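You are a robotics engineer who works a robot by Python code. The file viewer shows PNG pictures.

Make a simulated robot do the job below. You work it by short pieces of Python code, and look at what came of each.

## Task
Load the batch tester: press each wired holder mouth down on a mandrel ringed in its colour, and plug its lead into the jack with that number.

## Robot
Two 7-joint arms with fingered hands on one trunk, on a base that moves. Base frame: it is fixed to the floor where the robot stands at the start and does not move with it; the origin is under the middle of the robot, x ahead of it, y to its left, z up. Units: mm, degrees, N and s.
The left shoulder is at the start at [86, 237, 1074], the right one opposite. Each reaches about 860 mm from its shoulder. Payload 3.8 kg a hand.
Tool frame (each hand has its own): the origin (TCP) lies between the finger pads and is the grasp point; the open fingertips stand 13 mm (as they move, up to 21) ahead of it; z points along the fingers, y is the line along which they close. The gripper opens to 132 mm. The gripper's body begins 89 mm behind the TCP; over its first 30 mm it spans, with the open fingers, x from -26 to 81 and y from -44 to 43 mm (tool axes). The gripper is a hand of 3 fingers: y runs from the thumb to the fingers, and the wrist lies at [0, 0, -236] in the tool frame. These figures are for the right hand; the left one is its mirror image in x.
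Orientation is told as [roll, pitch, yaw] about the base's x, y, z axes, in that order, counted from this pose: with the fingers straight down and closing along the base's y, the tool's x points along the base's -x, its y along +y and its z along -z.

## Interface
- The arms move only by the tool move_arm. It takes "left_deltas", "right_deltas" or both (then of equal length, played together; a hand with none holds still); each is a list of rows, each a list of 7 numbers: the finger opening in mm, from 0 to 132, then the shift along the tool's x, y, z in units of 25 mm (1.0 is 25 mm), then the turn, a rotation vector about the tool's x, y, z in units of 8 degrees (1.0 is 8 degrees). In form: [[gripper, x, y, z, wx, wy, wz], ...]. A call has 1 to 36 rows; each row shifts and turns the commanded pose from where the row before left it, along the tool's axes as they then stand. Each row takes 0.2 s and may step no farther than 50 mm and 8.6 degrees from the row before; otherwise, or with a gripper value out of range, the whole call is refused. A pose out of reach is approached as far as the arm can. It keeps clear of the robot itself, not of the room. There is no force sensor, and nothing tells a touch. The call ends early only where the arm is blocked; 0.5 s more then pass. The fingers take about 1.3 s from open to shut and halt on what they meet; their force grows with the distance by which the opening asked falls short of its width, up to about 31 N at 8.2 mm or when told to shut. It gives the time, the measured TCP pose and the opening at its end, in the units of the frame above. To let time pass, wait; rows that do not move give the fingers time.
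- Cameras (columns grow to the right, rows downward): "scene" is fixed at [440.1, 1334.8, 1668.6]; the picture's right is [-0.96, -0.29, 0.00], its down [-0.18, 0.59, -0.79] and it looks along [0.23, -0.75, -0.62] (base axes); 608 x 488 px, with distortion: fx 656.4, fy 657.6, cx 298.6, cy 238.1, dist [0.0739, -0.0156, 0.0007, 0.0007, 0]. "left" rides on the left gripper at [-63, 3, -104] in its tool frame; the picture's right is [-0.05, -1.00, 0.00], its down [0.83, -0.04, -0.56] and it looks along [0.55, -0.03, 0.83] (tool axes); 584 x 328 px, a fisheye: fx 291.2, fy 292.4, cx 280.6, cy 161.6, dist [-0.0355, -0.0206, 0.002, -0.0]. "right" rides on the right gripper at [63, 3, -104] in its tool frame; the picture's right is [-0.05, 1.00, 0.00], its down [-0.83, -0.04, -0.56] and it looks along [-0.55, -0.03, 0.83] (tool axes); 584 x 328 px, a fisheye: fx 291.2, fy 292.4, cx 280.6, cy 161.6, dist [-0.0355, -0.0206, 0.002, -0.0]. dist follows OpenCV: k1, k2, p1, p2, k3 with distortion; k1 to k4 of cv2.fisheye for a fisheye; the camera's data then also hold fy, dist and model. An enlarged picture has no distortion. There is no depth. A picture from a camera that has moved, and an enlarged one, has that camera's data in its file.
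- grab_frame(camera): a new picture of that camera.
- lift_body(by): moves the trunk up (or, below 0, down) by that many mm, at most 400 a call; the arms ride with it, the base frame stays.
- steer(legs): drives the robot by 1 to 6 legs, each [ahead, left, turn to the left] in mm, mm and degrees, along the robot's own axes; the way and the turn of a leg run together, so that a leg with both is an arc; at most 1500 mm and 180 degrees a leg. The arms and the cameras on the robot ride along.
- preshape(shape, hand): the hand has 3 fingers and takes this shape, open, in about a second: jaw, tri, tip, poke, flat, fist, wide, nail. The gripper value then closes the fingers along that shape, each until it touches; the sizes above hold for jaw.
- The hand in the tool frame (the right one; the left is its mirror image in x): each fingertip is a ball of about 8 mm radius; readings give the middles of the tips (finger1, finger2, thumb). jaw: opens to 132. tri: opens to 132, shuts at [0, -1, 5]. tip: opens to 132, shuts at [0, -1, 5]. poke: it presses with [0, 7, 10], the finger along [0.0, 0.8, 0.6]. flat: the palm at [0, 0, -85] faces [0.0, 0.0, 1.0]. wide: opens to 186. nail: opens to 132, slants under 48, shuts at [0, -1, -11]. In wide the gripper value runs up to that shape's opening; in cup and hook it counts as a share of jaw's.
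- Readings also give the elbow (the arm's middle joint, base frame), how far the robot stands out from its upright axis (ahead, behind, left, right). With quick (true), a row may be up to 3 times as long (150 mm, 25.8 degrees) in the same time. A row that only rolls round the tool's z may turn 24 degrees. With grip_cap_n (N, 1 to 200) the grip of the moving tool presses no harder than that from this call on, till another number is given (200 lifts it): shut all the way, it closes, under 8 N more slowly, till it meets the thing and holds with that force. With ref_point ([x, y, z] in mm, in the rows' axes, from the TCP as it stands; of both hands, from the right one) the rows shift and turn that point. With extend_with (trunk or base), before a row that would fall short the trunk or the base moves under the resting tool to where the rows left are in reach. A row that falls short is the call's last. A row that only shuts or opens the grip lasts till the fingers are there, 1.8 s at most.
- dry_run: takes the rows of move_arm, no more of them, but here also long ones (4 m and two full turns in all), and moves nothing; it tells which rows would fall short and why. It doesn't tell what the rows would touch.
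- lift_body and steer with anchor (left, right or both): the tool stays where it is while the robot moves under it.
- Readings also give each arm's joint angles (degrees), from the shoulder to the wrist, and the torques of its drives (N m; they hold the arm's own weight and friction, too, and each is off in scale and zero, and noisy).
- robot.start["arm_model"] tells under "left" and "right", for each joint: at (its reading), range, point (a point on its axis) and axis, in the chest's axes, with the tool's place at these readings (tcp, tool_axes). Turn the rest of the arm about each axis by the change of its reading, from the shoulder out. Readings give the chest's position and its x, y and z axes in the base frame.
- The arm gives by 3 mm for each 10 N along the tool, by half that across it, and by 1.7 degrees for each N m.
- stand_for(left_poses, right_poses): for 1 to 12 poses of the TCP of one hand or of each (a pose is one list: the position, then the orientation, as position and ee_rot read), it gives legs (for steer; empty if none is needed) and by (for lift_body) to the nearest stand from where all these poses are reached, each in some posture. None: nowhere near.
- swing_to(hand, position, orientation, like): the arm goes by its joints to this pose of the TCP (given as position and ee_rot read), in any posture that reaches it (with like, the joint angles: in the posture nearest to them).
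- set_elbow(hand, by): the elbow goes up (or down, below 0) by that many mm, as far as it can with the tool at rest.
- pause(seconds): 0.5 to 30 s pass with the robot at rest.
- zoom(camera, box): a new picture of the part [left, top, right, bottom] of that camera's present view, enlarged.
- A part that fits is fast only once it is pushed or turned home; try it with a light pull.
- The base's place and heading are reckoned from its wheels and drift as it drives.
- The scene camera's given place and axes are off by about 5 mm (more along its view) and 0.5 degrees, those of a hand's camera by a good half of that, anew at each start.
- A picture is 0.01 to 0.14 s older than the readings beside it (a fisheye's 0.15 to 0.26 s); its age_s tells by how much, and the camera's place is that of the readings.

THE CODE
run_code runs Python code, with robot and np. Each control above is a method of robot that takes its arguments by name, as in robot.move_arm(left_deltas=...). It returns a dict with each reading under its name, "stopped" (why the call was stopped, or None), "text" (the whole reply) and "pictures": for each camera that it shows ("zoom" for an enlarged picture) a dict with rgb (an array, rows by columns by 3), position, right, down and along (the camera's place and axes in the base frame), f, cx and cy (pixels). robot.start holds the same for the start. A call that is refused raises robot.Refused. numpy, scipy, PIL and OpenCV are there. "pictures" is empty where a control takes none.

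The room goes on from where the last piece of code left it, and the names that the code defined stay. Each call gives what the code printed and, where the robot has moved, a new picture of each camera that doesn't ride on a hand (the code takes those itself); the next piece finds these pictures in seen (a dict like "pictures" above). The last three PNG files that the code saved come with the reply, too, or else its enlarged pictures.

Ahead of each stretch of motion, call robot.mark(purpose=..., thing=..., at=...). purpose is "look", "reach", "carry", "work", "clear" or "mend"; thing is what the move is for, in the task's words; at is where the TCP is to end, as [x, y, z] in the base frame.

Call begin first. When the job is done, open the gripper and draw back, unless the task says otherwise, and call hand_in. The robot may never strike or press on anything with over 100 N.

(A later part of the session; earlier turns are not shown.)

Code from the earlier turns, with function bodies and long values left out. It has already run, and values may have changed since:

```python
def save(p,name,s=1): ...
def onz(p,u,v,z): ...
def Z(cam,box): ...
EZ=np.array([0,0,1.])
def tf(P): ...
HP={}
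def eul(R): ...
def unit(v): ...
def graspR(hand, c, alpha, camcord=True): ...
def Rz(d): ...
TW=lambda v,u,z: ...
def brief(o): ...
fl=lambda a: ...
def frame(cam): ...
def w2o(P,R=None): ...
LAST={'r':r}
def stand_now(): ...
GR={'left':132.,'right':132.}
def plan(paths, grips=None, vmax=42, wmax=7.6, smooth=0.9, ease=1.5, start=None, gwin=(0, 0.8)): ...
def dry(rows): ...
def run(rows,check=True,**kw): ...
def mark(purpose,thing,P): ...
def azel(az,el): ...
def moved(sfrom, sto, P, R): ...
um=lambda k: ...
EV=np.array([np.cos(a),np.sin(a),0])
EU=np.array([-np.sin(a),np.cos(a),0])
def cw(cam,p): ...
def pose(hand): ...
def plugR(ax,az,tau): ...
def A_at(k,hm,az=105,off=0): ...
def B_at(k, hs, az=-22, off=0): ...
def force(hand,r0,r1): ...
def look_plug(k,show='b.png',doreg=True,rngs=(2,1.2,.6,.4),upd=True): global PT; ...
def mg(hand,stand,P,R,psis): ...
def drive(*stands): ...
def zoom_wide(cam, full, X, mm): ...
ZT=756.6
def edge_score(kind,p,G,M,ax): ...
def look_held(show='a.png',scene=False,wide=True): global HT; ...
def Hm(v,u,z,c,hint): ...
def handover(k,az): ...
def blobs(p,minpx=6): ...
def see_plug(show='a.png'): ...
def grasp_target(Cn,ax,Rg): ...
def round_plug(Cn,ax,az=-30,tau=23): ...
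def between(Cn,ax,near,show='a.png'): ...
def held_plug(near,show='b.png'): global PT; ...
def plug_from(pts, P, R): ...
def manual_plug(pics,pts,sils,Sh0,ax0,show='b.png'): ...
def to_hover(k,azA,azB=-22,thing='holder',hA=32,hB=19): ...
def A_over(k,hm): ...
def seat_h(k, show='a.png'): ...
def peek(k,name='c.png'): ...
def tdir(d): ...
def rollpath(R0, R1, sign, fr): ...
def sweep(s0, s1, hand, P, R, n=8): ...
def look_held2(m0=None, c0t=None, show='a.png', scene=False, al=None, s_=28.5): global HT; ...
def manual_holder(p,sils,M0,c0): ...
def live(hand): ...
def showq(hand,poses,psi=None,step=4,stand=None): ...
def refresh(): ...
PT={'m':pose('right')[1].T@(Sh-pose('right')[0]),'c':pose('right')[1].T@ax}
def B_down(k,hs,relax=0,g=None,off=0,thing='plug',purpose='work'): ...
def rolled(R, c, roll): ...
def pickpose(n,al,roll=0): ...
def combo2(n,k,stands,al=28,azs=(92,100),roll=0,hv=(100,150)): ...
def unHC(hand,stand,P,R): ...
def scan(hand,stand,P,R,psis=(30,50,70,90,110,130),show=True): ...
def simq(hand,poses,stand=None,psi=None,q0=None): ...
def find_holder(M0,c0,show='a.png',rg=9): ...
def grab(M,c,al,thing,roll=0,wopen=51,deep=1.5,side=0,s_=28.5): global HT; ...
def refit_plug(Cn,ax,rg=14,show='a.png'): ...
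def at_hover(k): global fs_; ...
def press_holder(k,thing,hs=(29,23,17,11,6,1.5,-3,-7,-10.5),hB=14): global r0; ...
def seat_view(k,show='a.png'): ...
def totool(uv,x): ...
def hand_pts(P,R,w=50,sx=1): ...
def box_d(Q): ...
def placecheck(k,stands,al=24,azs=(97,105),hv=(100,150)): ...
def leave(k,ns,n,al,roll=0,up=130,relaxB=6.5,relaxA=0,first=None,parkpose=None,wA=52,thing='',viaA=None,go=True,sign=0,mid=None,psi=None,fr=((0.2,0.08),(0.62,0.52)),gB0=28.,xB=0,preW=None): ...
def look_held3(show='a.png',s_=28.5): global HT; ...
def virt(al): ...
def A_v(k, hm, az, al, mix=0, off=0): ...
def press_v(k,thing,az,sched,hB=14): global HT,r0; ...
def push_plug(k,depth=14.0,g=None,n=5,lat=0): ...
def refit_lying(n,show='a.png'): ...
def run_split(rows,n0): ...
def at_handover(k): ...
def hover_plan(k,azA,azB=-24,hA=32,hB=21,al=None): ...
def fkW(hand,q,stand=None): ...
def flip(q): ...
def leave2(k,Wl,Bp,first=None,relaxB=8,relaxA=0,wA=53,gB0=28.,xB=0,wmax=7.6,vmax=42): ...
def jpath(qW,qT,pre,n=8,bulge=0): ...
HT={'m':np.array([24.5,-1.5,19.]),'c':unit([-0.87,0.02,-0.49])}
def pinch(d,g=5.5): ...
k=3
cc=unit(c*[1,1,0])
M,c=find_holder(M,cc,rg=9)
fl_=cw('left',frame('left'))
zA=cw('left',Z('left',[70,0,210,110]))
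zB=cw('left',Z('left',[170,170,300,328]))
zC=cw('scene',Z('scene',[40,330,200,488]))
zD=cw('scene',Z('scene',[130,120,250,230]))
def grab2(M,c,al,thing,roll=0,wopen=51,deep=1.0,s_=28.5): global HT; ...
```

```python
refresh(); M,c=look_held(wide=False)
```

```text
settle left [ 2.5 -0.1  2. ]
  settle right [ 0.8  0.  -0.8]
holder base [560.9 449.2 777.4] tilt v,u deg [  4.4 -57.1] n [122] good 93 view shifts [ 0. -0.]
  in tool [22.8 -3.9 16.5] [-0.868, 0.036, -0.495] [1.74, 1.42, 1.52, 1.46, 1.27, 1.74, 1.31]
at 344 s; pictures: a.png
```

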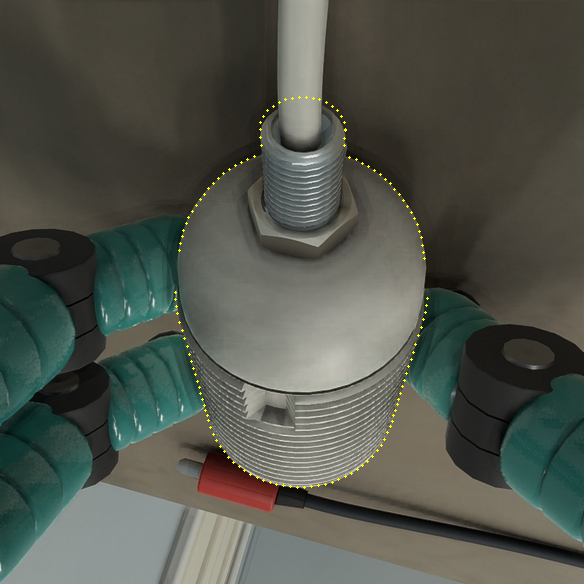

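```python
sn=stand_now(); ps=(-380,385,-5); P,R=pose('left')
Hf=Hm(95,um(k)+145,1108,EZ,azel(93,0)); fin=moved(ps,sn,*Hf); print(tf(fin[0]))
W=[(P-R[:,2]*50+EZ*60,R),Hm(470,375,1015,azel(-88,32),unit(EZ+azel(100,0)*0.5)),Hm(265,140,1108,azel(-95,66),azel(72,15)),fin]
rows,poses=plan({'left':W},{'left':0},vmax=42); showq('left',poses['left'],psi=115,step=3); print(dry(rows),len(rows['left']))
print(sweep(sn,ps,'left',*fin,n=4)); print(sweep(sn,ps,'right',*pose('right'),n=4)[:,3:])
for psi in (70,90,110,130): print(psi,flip(scan('left',ps,*Hf,psis=(psi,))[0][2]),flip(scan('left',ps,*A_at(3,0,93),psis=(psi,))[0][2]))
Rg=plugR(EZ,-62,17); print(brief(scan('right',ps,TW(105,205,1020),Rg,psis=(80,100,120))))
```

```text
[ -37.6 -188.7 1136.1]
0 [72, 89, -69, 45, 78, -78, 38, 1, 255, 374, 1069] [564, 418, 795]
3 [112, 101, -103, 57, 88, -85, 37, 1, 240, 394, 1152] [541, 390, 906]
6 [205, 99, -193, 59, 113, -87, 28, 1, 198, 431, 1226] [487, 358, 1005]
9 [226, 91, -210, 70, 132, -87, 28, 1, 164, 456, 1263] [414, 289, 1062]
12 [231, 86, -210, 83, 148, -82, 31, 1, 142, 466, 1284] [335, 203, 1101]
15 [230, 84, -202, 94, 160, -73, 32, 1, 136, 461, 1295] [254, 116, 1132]
18 [216, 86, -182, 105, 164, -60, 36, 1, 153, 431, 1296] [169, 27, 1135]
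21 [186, 86, -145, 111, 164, -47, 40, 1, 183, 368, 1290] [83, -62, 1136]
24 [158, 75, -113, 109, 162, -35, 42, 1, 201, 272, 1277] [-2, -152, 1136]
26 [151, 68, -105, 105, 162, -32, 41, 1, 199, 228, 1269] [-38, -189, 1136]
True 27
[[-300.  220.  -52.  -38. -189. 1136.]
 [-307.  267.  -40.   33.  -80. 1136.]
 [-323.  311.  -28.   81.   41. 1136.]
 [-348.  351.  -17.  102.  169. 1136.]
 [-380.  385.   -5.   98.  298. 1136.]]
[[-179. -367. 1021.]
 [ -69. -283. 1021.]
 [  22. -179. 1021.]
 [  90.  -59. 1021.]
 [ 131.   73. 1021.]]
70 [106.5  57.2 -40.4 104.2 108.9 -59.6  78.7] [ 84.7  32.4 -66.3 111.   51.7 -37.9 102.8]
90 [122.7  66.8 -65.5 104.9 126.1 -44.6  69. ] [100.3  36.6 -83.8 111.2  41.8 -25.  125.8]
110 [145.7  69.2 -97.2 105.1 152.9 -33.4  48.3] [ 116.5   35.8 -102.   111.2    9.1  -16.9  170.8]
130 [ 166.3   63.2 -126.6  104.6 -169.1  -30.9   16.5] [ 131.3   30.1 -118.8  110.8  -32.7  -20.9 -134.9]
80:11[87,-65,103,25] 100:23[87,-53,91,17] 120:18[87,-38,80,7]
at 344 s; pictures: scene
```

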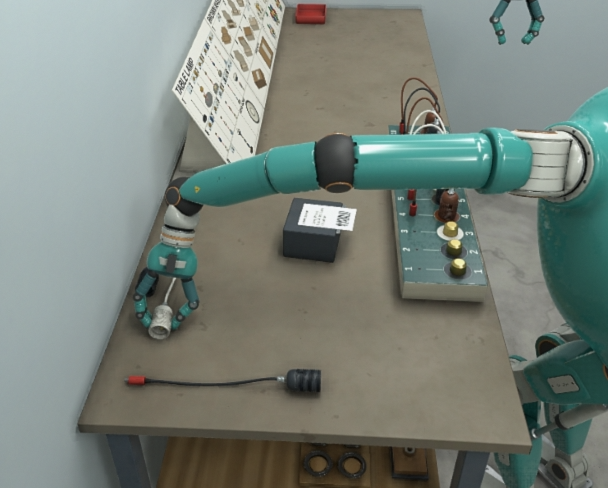

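```python
mark('carry','white holder for station 3',fin[0]); r=run(rows); save(np.vstack([frame('left')['rgb'],frame('right')['rgb']]),'b.png',1.4)
```

```text
rows 27
t 350.1 stopped None stand [-300.  220.  -52.] trunk [-376.0, 106.0]
  left [ -41.  -185.6 1136. ] w 31.9 q [140.  70. -88. 106. 145. -35.  55.] swivel 104 elbow [ 221.  223. 1231.]
  right [-178.  -366.5 1020.1] w 41.5 q [128.  68. -85.  66. -58. 109. -26.] swivel 97 elbow [-420. -301. 1187.]
at 351 s; pictures: scene, b.png
```

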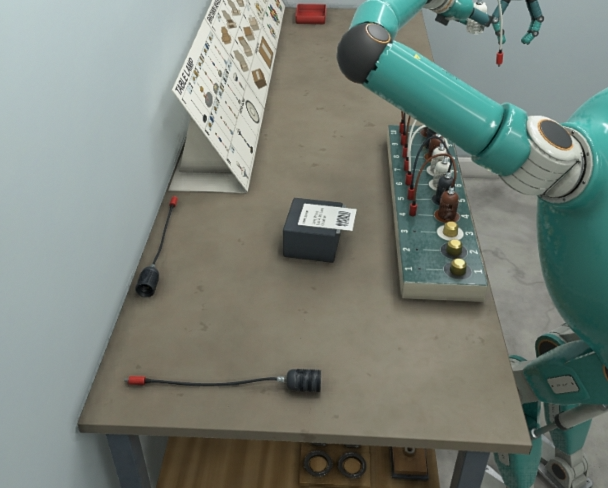

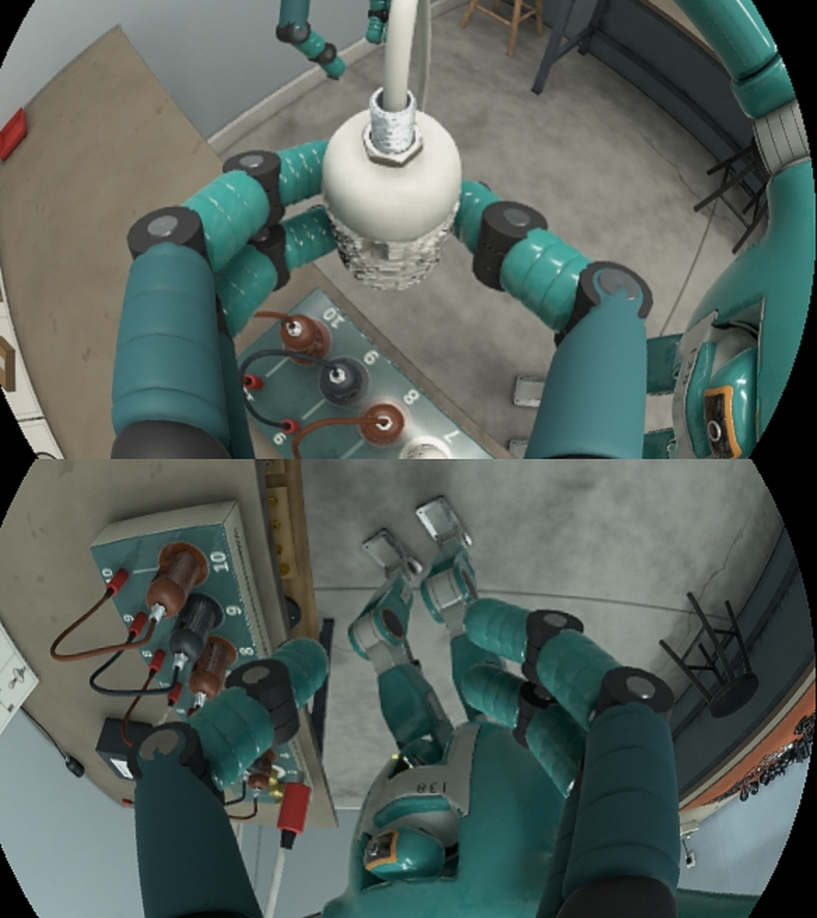

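```python
mark('carry','white holder for station 3',Hf[0]); r=drive(ps)
```

```text
legs [[-153.3  109.9   47. ]]
by wheels [-385.3  378.6   -4.1]
t 353.8 stopped None stand [-380.  385.   -5.] trunk [-374.0, 108.0]
  left [  97.9  304.  1135.1] w 31.8 q [140.  70. -89. 106. 144. -36.  56.] swivel 105 elbow [ -26.  772. 1233.]
  right [ 138.3   80.6 1019.6] w 41.5 q [128.  68. -85.  66. -58. 109. -26.] swivel 97 elbow [ -78.  -51. 1189.]
at 354 s; pictures: scene
```

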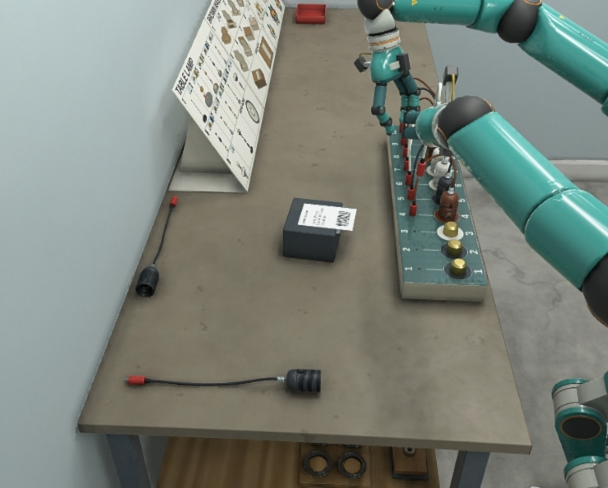

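```python
Cn,ax=at_handover(3)
```

```text
settle left [2.  1.2 0.6]
  settle right [-1.5  0.3  0.1]
right marks J3 N3 F3 J2 N2 J1 N1 rings [] shift(v,u,z) [-14.6 -12.7   1.6] total rot [-0.39, -0.09, -0.84] rms 0.04
  stand [-387.7  383.2   -6.1]
right marks J3 N3 F3 J2 N2 F4 J1 N1 rings [] shift(v,u,z) [-0.4 -0.4  0.9] total rot [-0.29, -0.08, 0.18] rms 0.05
holder base [  88.   290.1 1108. ] tilt v,u deg [-0.4  3. ] n [108] good 88 view shifts [-0. -0.]
  in tool [21.8 -3.7 17.5] [-0.841, 0.03, -0.541] [1.67, 1.67, 1.47, 1.25, 1.39, 1.16, 1.67]
plug base [ 86.7 213.2 994.7] tilt v,u deg [-1.5  2.7] n [102, 79] good 148 view shifts [-0.   0.  -0.1 -0.5]
  cost 1.2 plug centre [  86.4  213.8 1007.8] from mouth [  -1.7  -76.3 -100.3] az -91
at 355 s; pictures: c.png, a.png
```

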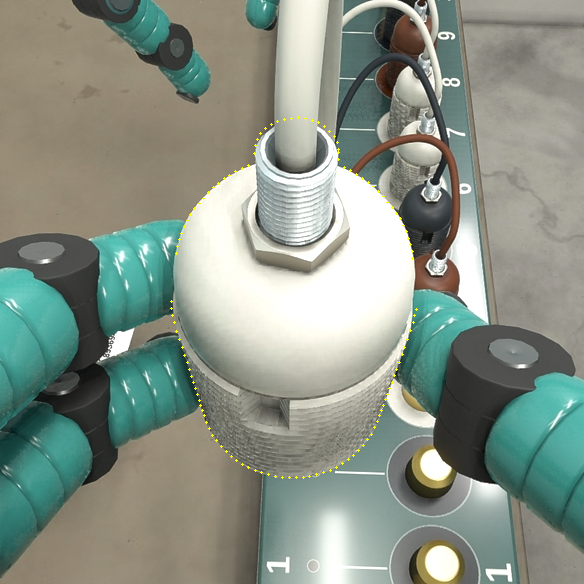

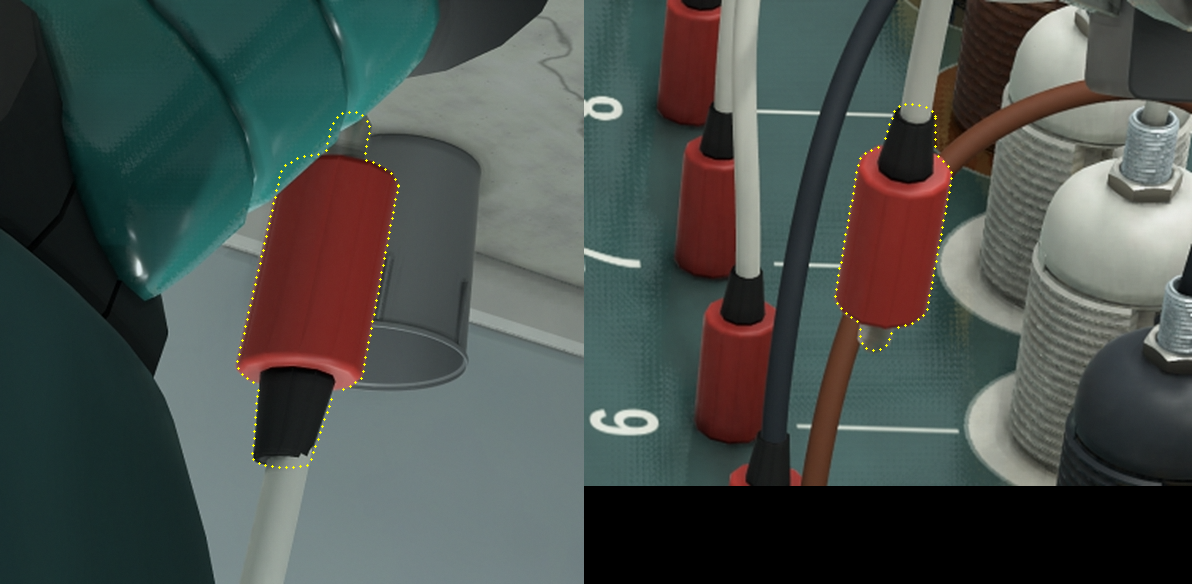

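```python
SG=17.0; Rg=plugR(ax,-68,21); print(simq('right',[(grasp_target(Cn,ax,Rg),Rg)])); r=round_plug(Cn,ax,az=-68,tau=21)
```

```text
[[ 129.   68.  -80.   92.  -55.   89.   26.    1.  -95.  -59. 1193.]]
rows 8
t 356.7 stopped None stand [-388.   383.5   -6.1] trunk [-374.0, 108.0]
  left [  87.7  295.2 1134.8] w 31.8 q [140.  70. -89. 106. 144. -36.  56.] swivel 105 elbow [ -26.  765. 1232.]
  right [  88.7  214.6 1015.1] w 40.1 q [132.  69. -85.  93. -53.  87.  25.] swivel 101 elbow [ -99.  -58. 1204.]
at 357 s; pictures: scene
```

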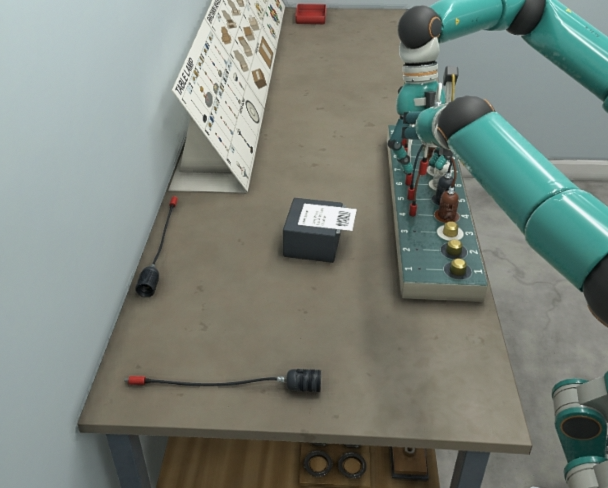

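```python
refresh(); Cn,ax,d=between(Cn,ax,um(k)+60)
```

```text
settle left [ 2.8 -0.5  0.9]
  settle right [-0.5  1.   0.6]
right marks J2 N2 F2 J1 N1 F1 rings [] shift(v,u,z) [ 0.4 -2.5  0.2] total rot [-0.39, 0.05, 0.21] rms 0.04
plug base [ 84.2 211.4 994.8] tilt v,u deg [-1.2  3.7] n [108, 78] good 161 view shifts [ 0.   0.  -0.9 -0.3]
  centre [  83.9  212.3 1007.8] tool axis [-0.38, -0.01, -0.93] shift needed [0.1 2.3 0.8]
at 357 s; pictures: a.png
```

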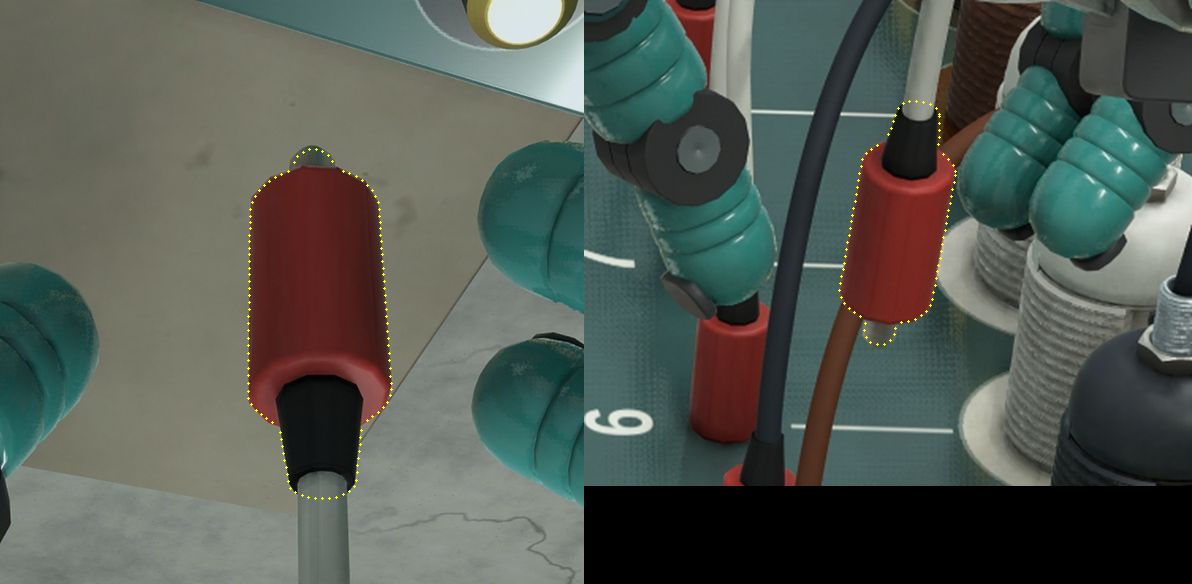

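```python
r=pinch(d)
```

```text
rows 4
t 359.1 stopped None stand [-388.   383.5   -6.1] trunk [-374.0, 108.0]
  left [  87.8  295.2 1134.8] w 31.8 q [140.  70. -89. 106. 144. -36.  56.] swivel 105 elbow [ -26.  765. 1232.]
  right [  87.4  210.5 1014.2] w 9.7 q [132.  69. -85.  93. -53.  87.  25.] swivel 100 elbow [-102.  -59. 1202.]
[[11.5, 11.1, 4.1], [-11.9, 11.0, 4.5], [0.3, -10.7, 2.4]]
at 359 s; pictures: scene
```

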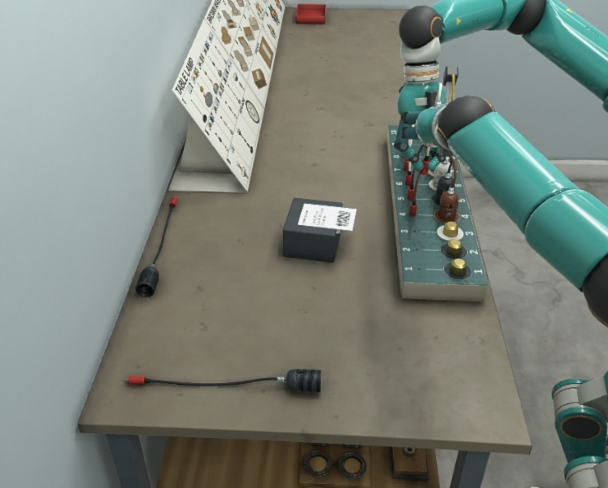

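```python
refresh(); held_plug(um(k)+60); PT['c']=unit(PT['c']*[0.75,1,1])
def hover_plan2(k,azA,azB=-24,hA=32,hB=21):
    W={'left':[A_at(k,190,azA,off=EU*85+EV*25),A_at(k,85,azA,off=EU*24),A_at(k,hA,azA,off=EU*3)],
       'right':[B_at(k,125,-42,off=EU*38+EV*14),B_at(k,48,azB,off=EU*14+EV*6),B_at(k,hB,azB)]}
    rows,poses=plan(W,vmax=30); showq('left',poses['left'],step=3); showq('right',poses['right'],step=4); print(dry(rows)); return rows,W['left'][-1][0]
rows,Pe=hover_plan2(3,95)
```

```text
settle left [ 2.8 -0.5  0.9]
  settle right [-2.5  0.5  1.5]
plug base [ 82.4 212.8 995.7] tilt v,u deg [-4.3 -5. ] n [70, 61] good 84 view shifts [ 0.   0.  -0.5  0.1]
  in tool [ 4.4  3.4 18.9] [-0.262, 0.094, -0.96] [80, 56, 82] tips above shoulder [13.1 18.8 15.6]
0 [139, 70, -89, 107, 143, -35, 56, 1, -28, 760, 1229] [86, 291, 1128]
3 [132, 66, -85, 117, 116, -27, 82, 1, -7, 744, 1204] [49, 258, 1065]
6 [126, 57, -86, 122, 81, -24, 113, 1, 20, 707, 1172] [21, 220, 997]
9 [120, 47, -90, 120, 53, -24, 135, 1, 41, 658, 1131] [5, 181, 927]
12 [116, 40, -94, 114, 37, -23, 146, 1, 48, 626, 1095] [3, 156, 870]
12 [116, 40, -94, 114, 37, -23, 146, 1, 48, 626, 1095] [3, 156, 870]
0 [131, 68, -85, 92, -53, 87, 23, 1, -98, -58, 1202] [86, 211, 1011]
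4 [126, 62, -83, 89, -61, 95, 4, 1, -71, -38, 1178] [90, 195, 962]
8 [119, 61, -83, 92, -69, 93, -11, 1, -66, -44, 1144] [84, 175, 897]
12 [113, 63, -83, 95, -74, 90, -16, 1, -72, -58, 1119] [76, 155, 850]
12 [113, 63, -83, 95, -74, 90, -16, 1, -72, -58, 1119] [76, 155, 850]
True
at 359 s; pictures: scene, b.png
```

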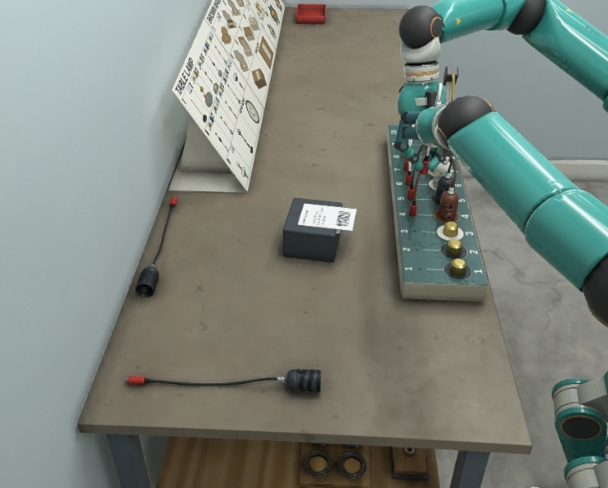

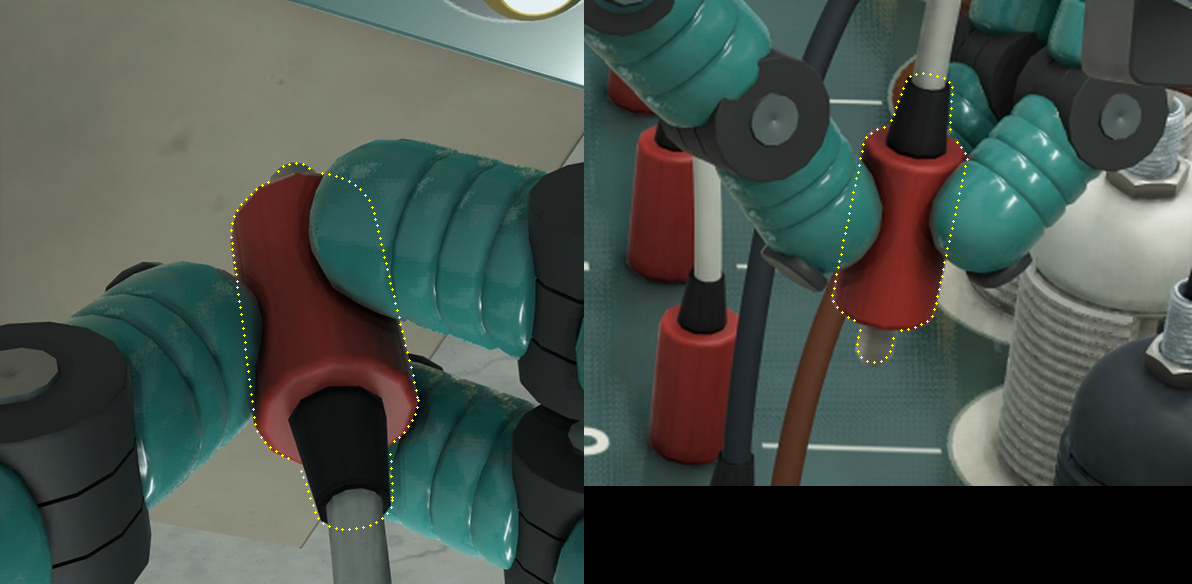

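```python
mark('carry','white holder and its plug to station 3',Pe); r=run(rows); print(r['right_fingertips'])
```

```text
rows 13
t 362.1 stopped None stand [-388.   383.5   -6.1] trunk [-374.0, 108.0]
  left [ -1.2 156.6 868.6] w 31.1 q [ 149.   24. -131.  114.  139.   27.   71.] swivel 150 elbow [  -1.  515. 1243.]
  right [ 77.2 152.8 849.6] w 9.7 q [118.  64. -90.  96. -71.  87. -18.] swivel 105 elbow [ -73.  -52. 1135.]
[[11.5, 11.1, 4.1], [-12.1, 9.9, 4.6], [0.3, -10.7, 2.4]]
at 362 s; pictures: scene
```

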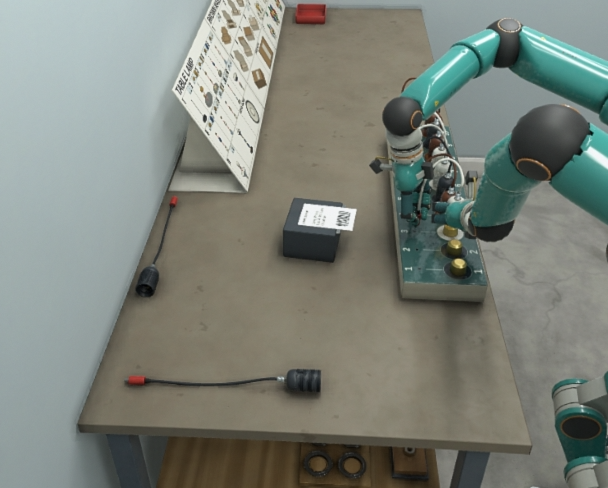

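```python
Sh,ax=at_hover(3)
```

```text
settle left [3.3 0.4 0.8]
  settle right [-1.6  0.6 -1.4]
scene marks J3 N3 F3 J2 N2 F2 J1 N1 F1 rings [] shift(v,u,z) [-0.8 -0.1 -1.1] total rot [0.0, 0.06, -0.03] rms 0.06
left marks F2 N4 N5 F5 N6 F6 rings [(3, 18, 0.24), (2, 34, 0.12), (1, 13, 0.19)] shift(v,u,z) [-0.6 -0.1 -0.8] total rot [0.07, -0.03, 0.5] rms 0.1
holder base [ -1.3 152.6 840.3] tilt v,u deg [-0.1  2.7] n [107, 58] good 117 view shifts [-0.   0.  -0.3 -0.3]
  in tool [21.3 -3.7 18.7] [-0.815, 0.034, -0.579] [1.56, 1.44, 1.62, 1.43, 1.63, 1.62, 1.56]
  MOUTH off [-1.3  2.6 30.4]
right marks J3 J2 F4 F5 rings [] shift(v,u,z) [-0.2  0.8  0.6] total rot [-0.13, 0.05, 0.03] rms 0.07
plug base [ 72.5 149.6 828.7] tilt v,u deg [0.8 1.4] n [68, 55] good 97 view shifts [ 0.   0.  -0.1  0.1]
  in tool [ 3.3  3.7 20.3] [-0.197, 0.07, -0.978] TIP off v,u,h [-1.65, -0.57, 10.11]
at 369 s; pictures: a.png, b.png
```

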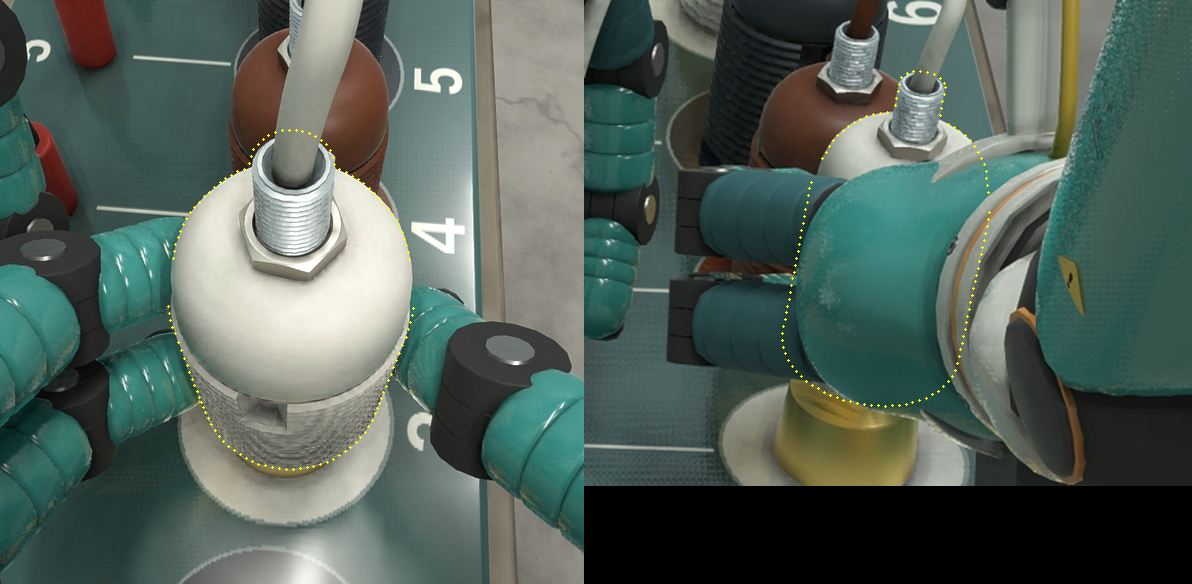

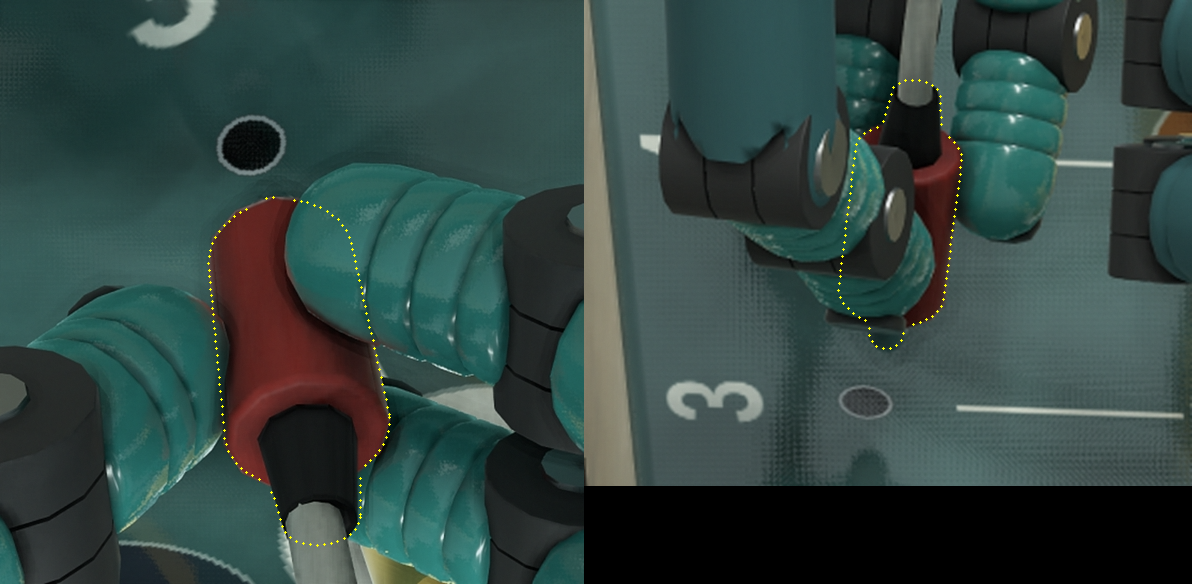

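```python
r=press_holder(3,'white holder on mandrel 3',hs=(25,18,12,6,1.5,-3,-7,-10.5,-11,-7,-3))
```

```text
rows 11
t 371.4 stopped None stand [-388.   383.5   -6.1] trunk [-374.0, 108.0]
  left [  0.1 153.1 836.2] w 31.6 q [ 147.   20. -133.  111.  140.   27.   71.] swivel 151 elbow [   0.  498. 1228.]
  right [ 78.7 154.4 846. ] w 4.7 q [117.  65. -90.  97. -71.  85. -18.] swivel 105 elbow [ -73.  -61. 1135.]
  mouth by hand [-2.4  0.1 -2. ] force [ 0.1  2.1 -2.8] seat height by scene -0.75
at 372 s; pictures: scene, a.png
```

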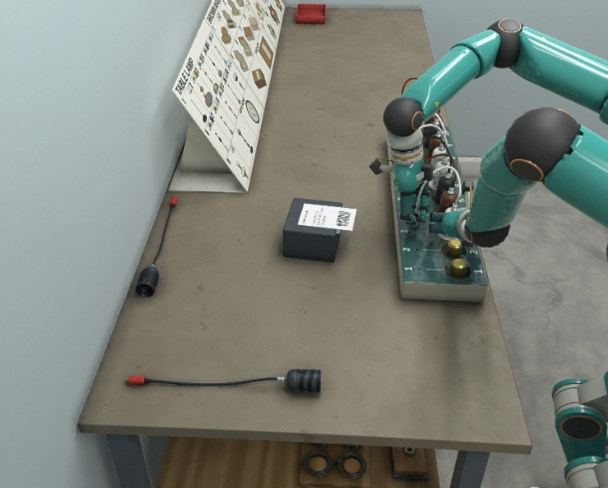

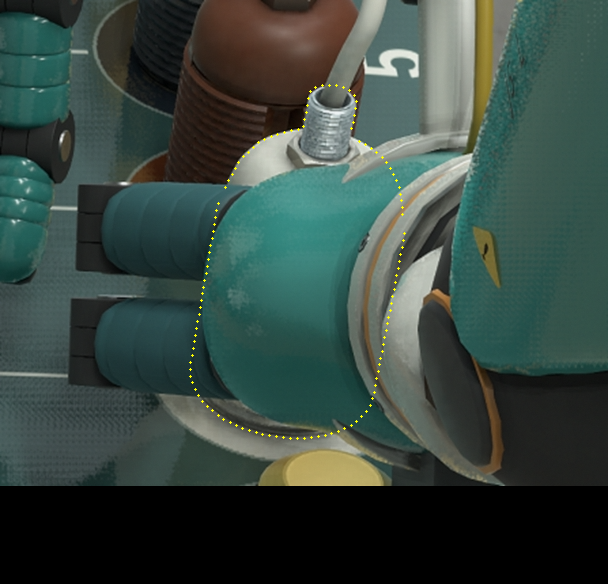

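```python
seat_view(3); Sh,ax=look_plug(k)
```

```text
settle left [1.6 0.9 0.7]
  settle right [-1.   0.2 -1.4]
left marks F2 N4 F4 N5 rings [(3, 10, 0.18), (2, 28, 0.11)] shift(v,u,z) [ 0.5 -1.3 -0.1] total rot [-0.07, -0.13, 0.54] rms 0.11
holder base [  0.1 149.  809.5] tilt v,u deg [-0.3  1.5] n [76, 72] good 105 view shifts [ 0.   0.  -0.4 -0.3]
  MOUTH off [ 0.1 -1.  -0.4]
right marks J2 F4 F5 N6 rings [] shift(v,u,z) [-0.5  0.7 -0.4] total rot [-0.2, 0.06, 0.14] rms 0.07
plug base [ 73.3 151.2 822.9] tilt v,u deg [ 4.2 -0.2] n [70, 49] good 92 view shifts [ 0.   0.  -0.1  0.1]
  in tool [ 2.1  3.5 21.6] [-0.127, 0.048, -0.991] TIP off v,u,h [-1.36, 1.2, 4.3]
at 377 s; pictures: a.png, b.png
```

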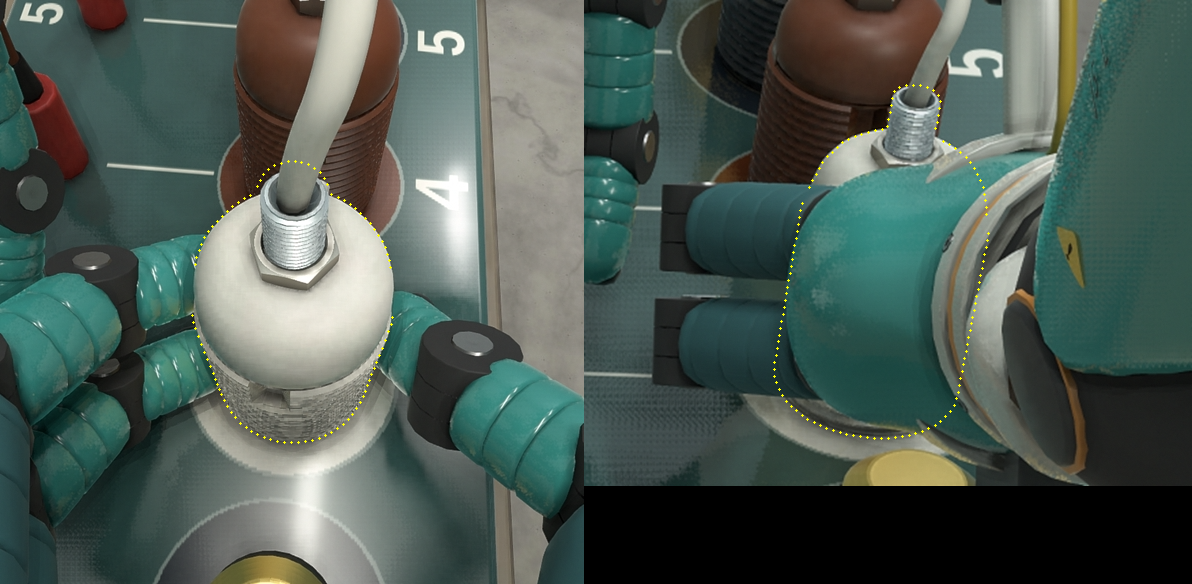

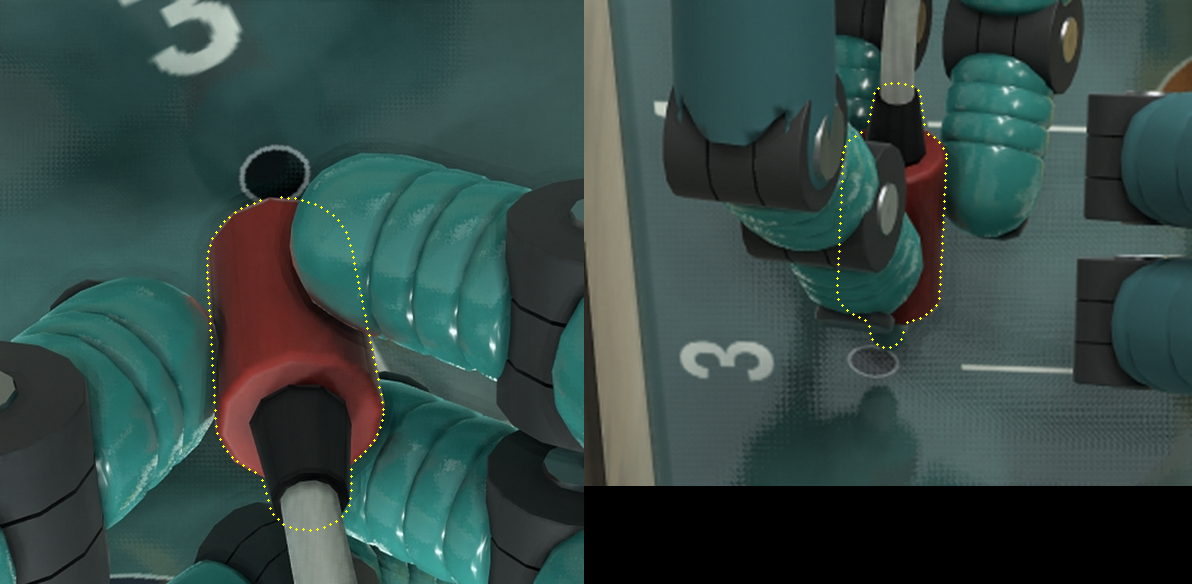

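```python
r0=LAST['r']; r=B_down(k,(12,10.5,8,5),thing='plug into jack 3',off=EV*0.3); print(force('right',r0,r)[0],r['right_fingertips']); peek(k)
```

```text
rows 4
t 377.8 stopped None stand [-388.   383.5   -6.1] trunk [-374.0, 108.0]
  left [  0.7 151.5 836.3] w 31.6 q [ 147.   20. -133.  111.  140.   27.   71.] swivel 152 elbow [   0.  498. 1228.]
  right [ 75.1 154.1 837.4] w 4.8 q [116.  66. -90. 101. -75.  81. -15.] swivel 105 elbow [ -84.  -69. 1135.]
[ 0.7  1.5 -4.9] [[12.2, 10.8, 6.7], [-12.5, 10.4, 6.4], [-0.3, -12.0, 3.7]]
at 378 s; pictures: scene, c.png
```

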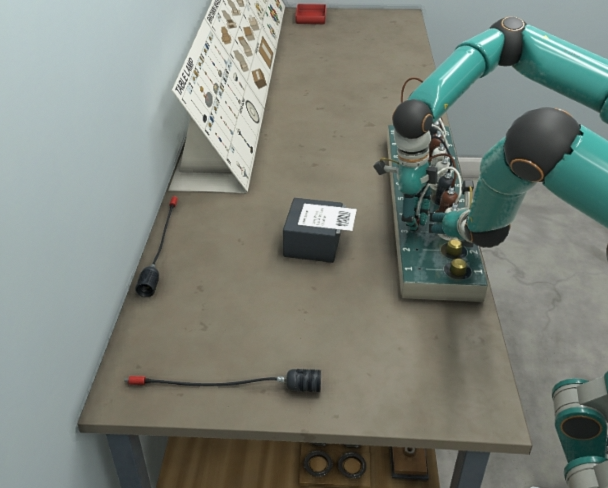

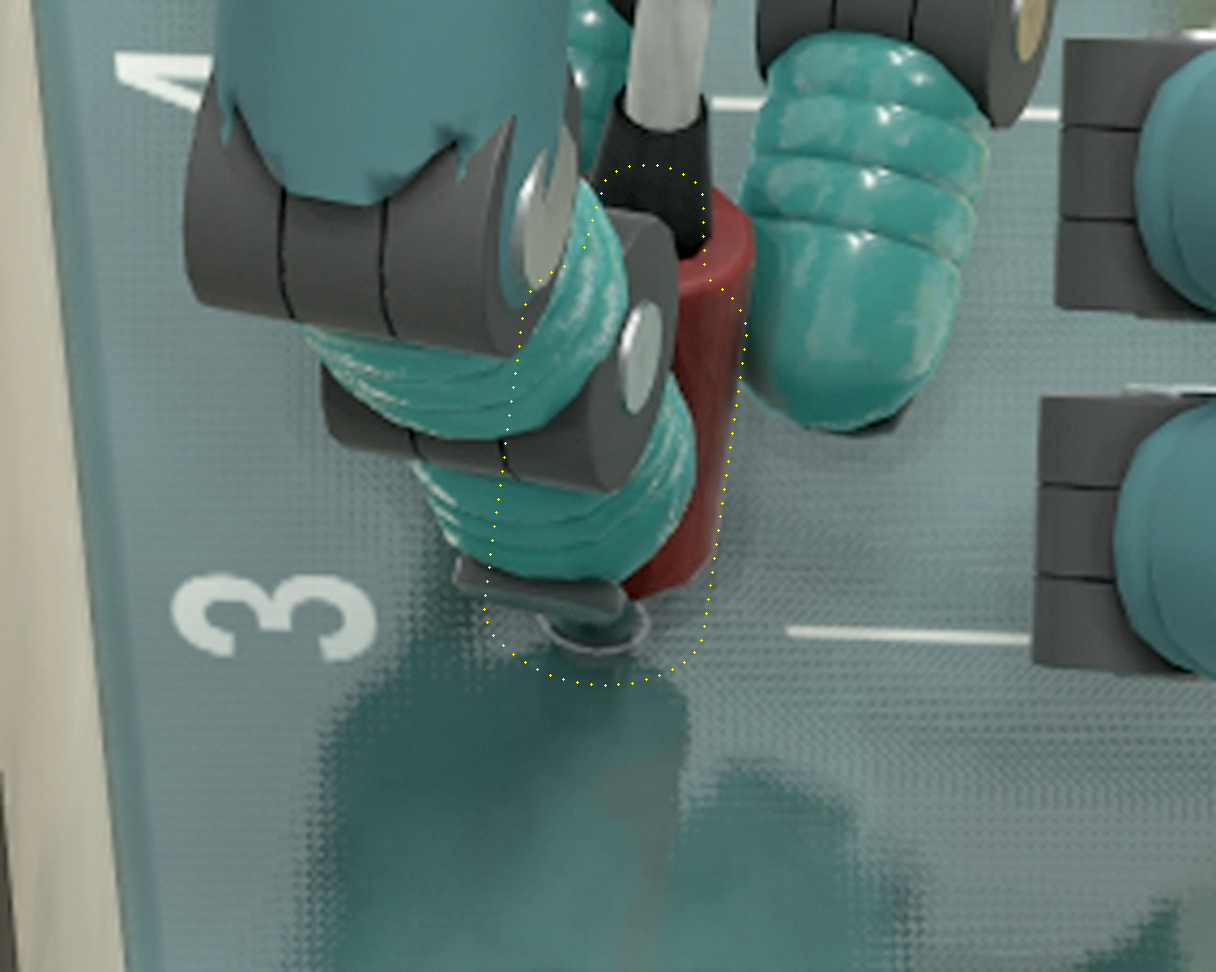

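```python
r=push_plug(3,depth=14.5,g=2.2,lat=-EV*1.3-EU*0.8)
```

```text
rows 6
t 379.4 stopped None stand [-388.   383.5   -6.1] trunk [-374.0, 108.0]
  left [  0.6 151.5 836.4] w 31.5 q [ 147.   20. -133.  111.  140.   27.   71.] swivel 151 elbow [   0.  498. 1228.]
  right [ 76.1 153.9 828.6] w 5.2 q [115.  66. -90. 101. -76.  80. -15.] swivel 106 elbow [ -79.  -69. 1130.]
force [ -0.1   2.5 -13.3] [[12.3, 9.9, 5.8], [-12.6, 7.8, 4.7], [-0.2, -8.9, 3.0]]
at 379 s; pictures: scene, c.png
```

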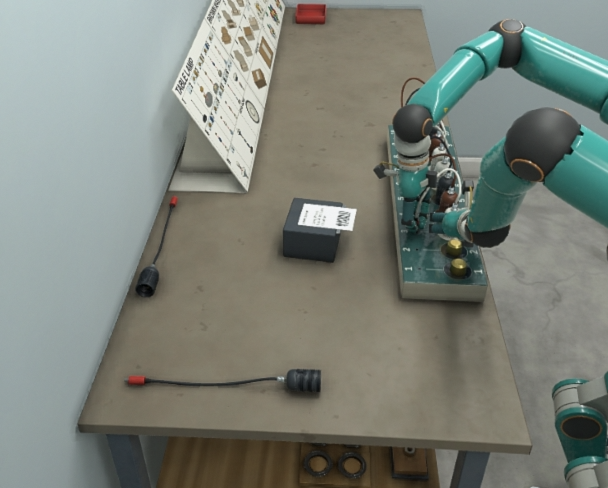

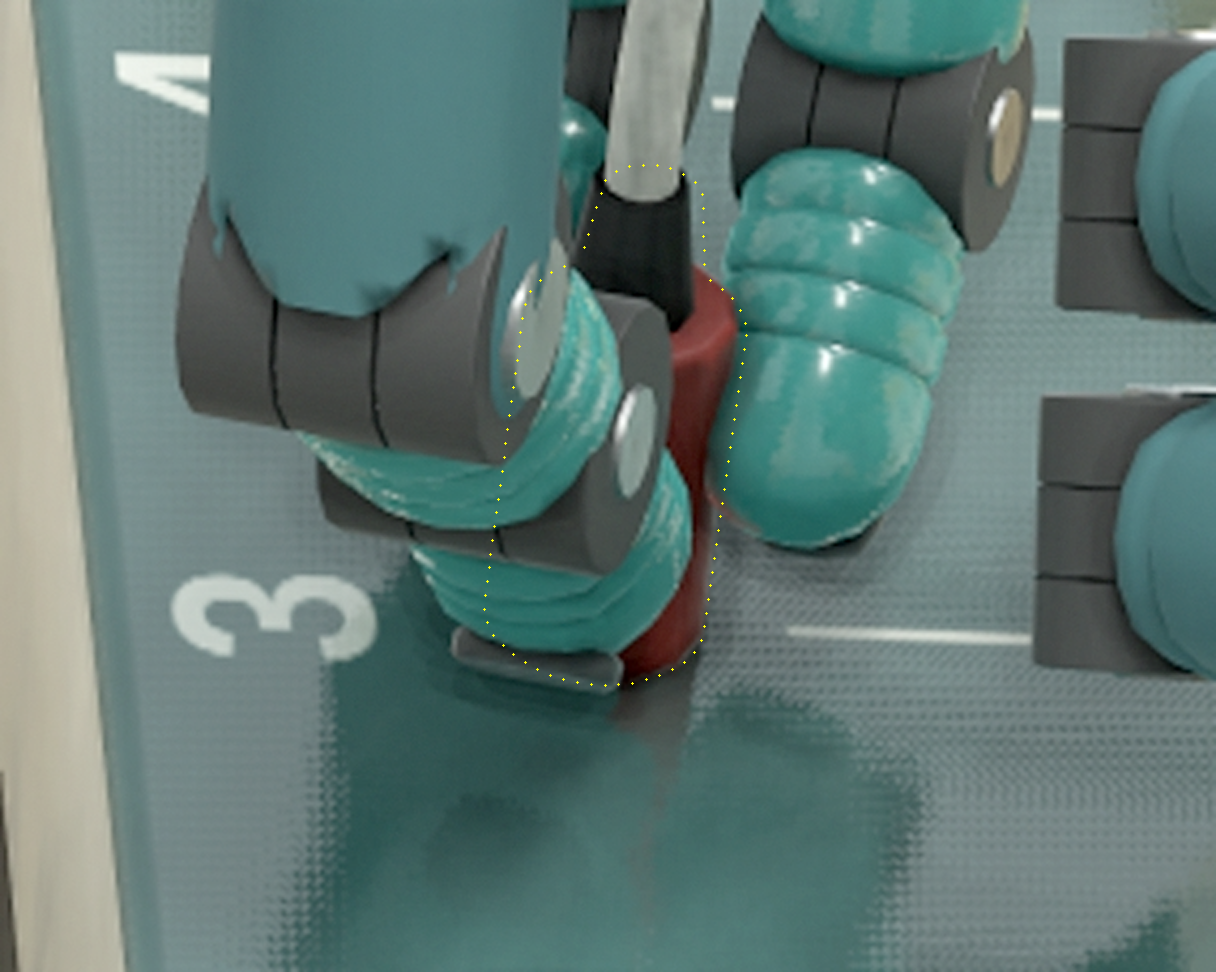

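```python
def hand_pts2(P,R,w):
    out=[]; k1=np.interp(w,[35,50,92,132],[38,43.7,58.5,73]); k2=np.interp(w,[35,50,92,132],[51.5,53.7,59.6,64])
    for x_,sg in ((0,-1),(-12,1),(12,1)):
        for y_,z_,r_ in ((w/2+8,5,9),(k1,-16,10),(k2,-47,11),(32,-89,13)): out.append(np.r_[tf(P+R@np.array([x_,sg*y_,z_])),r_])
    return np.array(out)
def k4pose(G0,c,w,roll,lat=26.0,dz=2.0,al=29):
    R=rolled(graspR('left',c,al),c,roll); n=np.cross(EZ,c); n=n*np.sign(n@EV)
    return G0+n*lat+EZ*dz-R@np.array([0,w/2+8,5]),R
B,N,Pp=HP['k4']; c4=unit((N-B)*[1,1,0]); G0=N-c4*43+EV*1.2; print(tf(G0))
for w_,roll in ((90,5),(100,5),(110,5),(110,3),(124,4)):
    P_,R_=k4pose(G0,c4,w_,roll); Q=hand_pts2(P_,R_,w_); print(w_,roll,'tcp',tf(P_),'max v',round((Q[:,0]+Q[:,3]).max(),1),'table',round((Q[:,2]-Q[:,3]).min()-ZT,1),'wrist',np.round(tf(P_-R_[:,2]*236)))
P_,R_=k4pose(G0,c4,110,5)
for st in [(-300,130,-60),(-290,130,-60),(-280,130,-60),(-280,170,-65),(-290,160,-68),(-275,110,-55)]:
    o=scan('left',st,P_,R_,psis=(90,120,140)); print('  ',st,[(x[0],x[1],np.round(flip(x[2])).astype(int).tolist()) for x in o[1:2]],[int(x[3]) for x in o],'pre',mg('left',st,P_-R_[:,2]*62+EZ*8,R_,(120,)))
Po,Ro=w2o(P_,R_); r_=robot.stand_for(left_poses=[fl(Po)+fl(eul(Ro))]); print(r_['text'])
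```

```text
[614.6 300.  775.8]
90 5 tcp [587.5 297.1 777.5] max v 655.1 table 3.0 wrist [572. 182. 983.]
100 5 tcp [582.5 297.  777.1] max v 653.3 table 2.1 wrist [567. 182. 983.]
110 5 tcp [577.5 296.9 776.7] max v 651.9 table 1.2 wrist [562. 182. 982.]
110 3 tcp [577.5 296.9 778.9] max v 652.3 table 5.6 wrist [569. 182. 985.]
124 4 tcp [570.5 296.8 777.3] max v 650.2 table 2.4 wrist [558. 182. 983.]
   (-300, 130, -60) [(120, False, [67, 90, -69, 31, 88, -79, 25])] [-99, -99, -99] pre [13]
   (-290, 130, -60) [(120, True, [65, 87, -67, 27, 88, -80, 23])] [12, 14, 13] pre [18]
   (-280, 130, -60) [(120, True, [59, 91, -61, 37, 87, -80, 28])] [16, 19, 19] pre [22]
   (-280, 170, -65) [(120, True, [47, 93, -50, 40, 87, -82, 31])] [19, 22, 22] pre [24]
   (-290, 160, -68) [(120, True, [37, 92, -40, 33, 87, -81, 26])] [15, 18, 17] pre [20]
   (-275, 110, -55) [(120, True, [72, 87, -73, 36, 87, -80, 27])] [16, 19, 18] pre [22]
legs: None
by: None
at 379 s; pictures: scene
```

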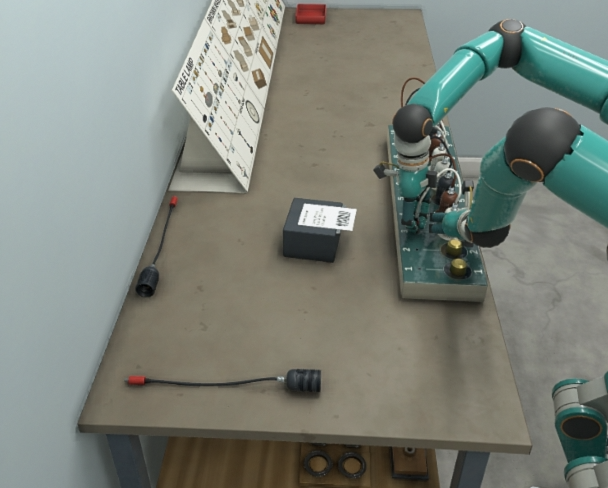

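```python
def k4pose(G0,c,w,roll,lat=25.0,dz=3.0,al=29,yaw=-8):
    c2=Rz(yaw)@c; R=rolled(graspR('left',c2,al),c2,roll); n=np.cross(EZ,c); n=n*np.sign(n@EV)
    f1=R@np.array([-12,0,0]); return G0+n*(lat-f1@n)+EZ*dz-R@np.array([0,w/2+8,5]),R
for w_,roll in ((104,6),(110,6),(116,5)):
    P_,R_=k4pose(G0,c4,w_,roll); Q=hand_pts2(P_,R_,w_); print(w_,roll,'tcp',tf(P_),'max v',np.round(Q[4:,0]+Q[4:,3]).tolist(),'table',round((Q[:,2]-Q[:,3]).min()-ZT,1),'wrist',np.round(tf(P_-R_[:,2]*236)),'tips',np.round(Q[[0,4,8],:3]).tolist())
P_,R_=k4pose(G0,c4,110,6)
for st in [(-300,170,-65),(-295,170,-65),(-295,140,-60),(-295,190,-66),(-292,120,-55)]:
    o=scan('left',st,P_,R_,psis=(90,120,140)); print('  ',st,[(x[0],x[1],np.round(flip(x[2])).astype(int).tolist()) for x in o[1:2]],[int(x[3]) for x in o],'pre',mg('left',st,P_-R_[:,2]*62+EZ*8,R_,(120,)))
```

```text
104 6 tcp [580.5 305.4 776.9] max v [649.0, 649.0, 644.0, 611.0, 650.0, 651.0, 645.0, 612.0] table 0.7 wrist [545. 194. 982.] tips [[522.0, 315.0, 766.0], [640.0, 290.0, 773.0], [641.0, 311.0, 785.0]]
110 6 tcp [577.5 305.7 776.6] max v [649.0, 649.0, 642.0, 608.0, 650.0, 650.0, 643.0, 609.0] table 0.0 wrist [542. 195. 982.] tips [[516.0, 316.0, 766.0], [640.0, 290.0, 773.0], [641.0, 311.0, 785.0]]
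116 5 tcp [574.6 306.1 777.4] max v [649.0, 648.0, 640.0, 607.0, 650.0, 650.0, 642.0, 608.0] table 1.7 wrist [543. 195. 983.] tips [[510.0, 316.0, 767.0], [640.0, 290.0, 773.0], [641.0, 311.0, 785.0]]
   (-300, 170, -65) [(120, True, [43, 93, -46, 39, 85, -77, 24])] [12, 15, 15] pre [19]
   (-295, 170, -65) [(120, True, [39, 94, -42, 43, 85, -77, 26])] [13, 17, 17] pre [20]
   (-295, 140, -60) [(120, True, [56, 92, -58, 40, 85, -76, 23])] [11, 15, 14] pre [19]
   (-295, 190, -66) [(120, True, [41, 94, -43, 43, 85, -77, 27])] [15, 18, 18] pre [21]
   (-292, 120, -55) [(120, True, [70, 88, -72, 38, 85, -75, 22])] [10, 14, 13] pre [18]
at 379 s; pictures: none, as the robot has not moved
```

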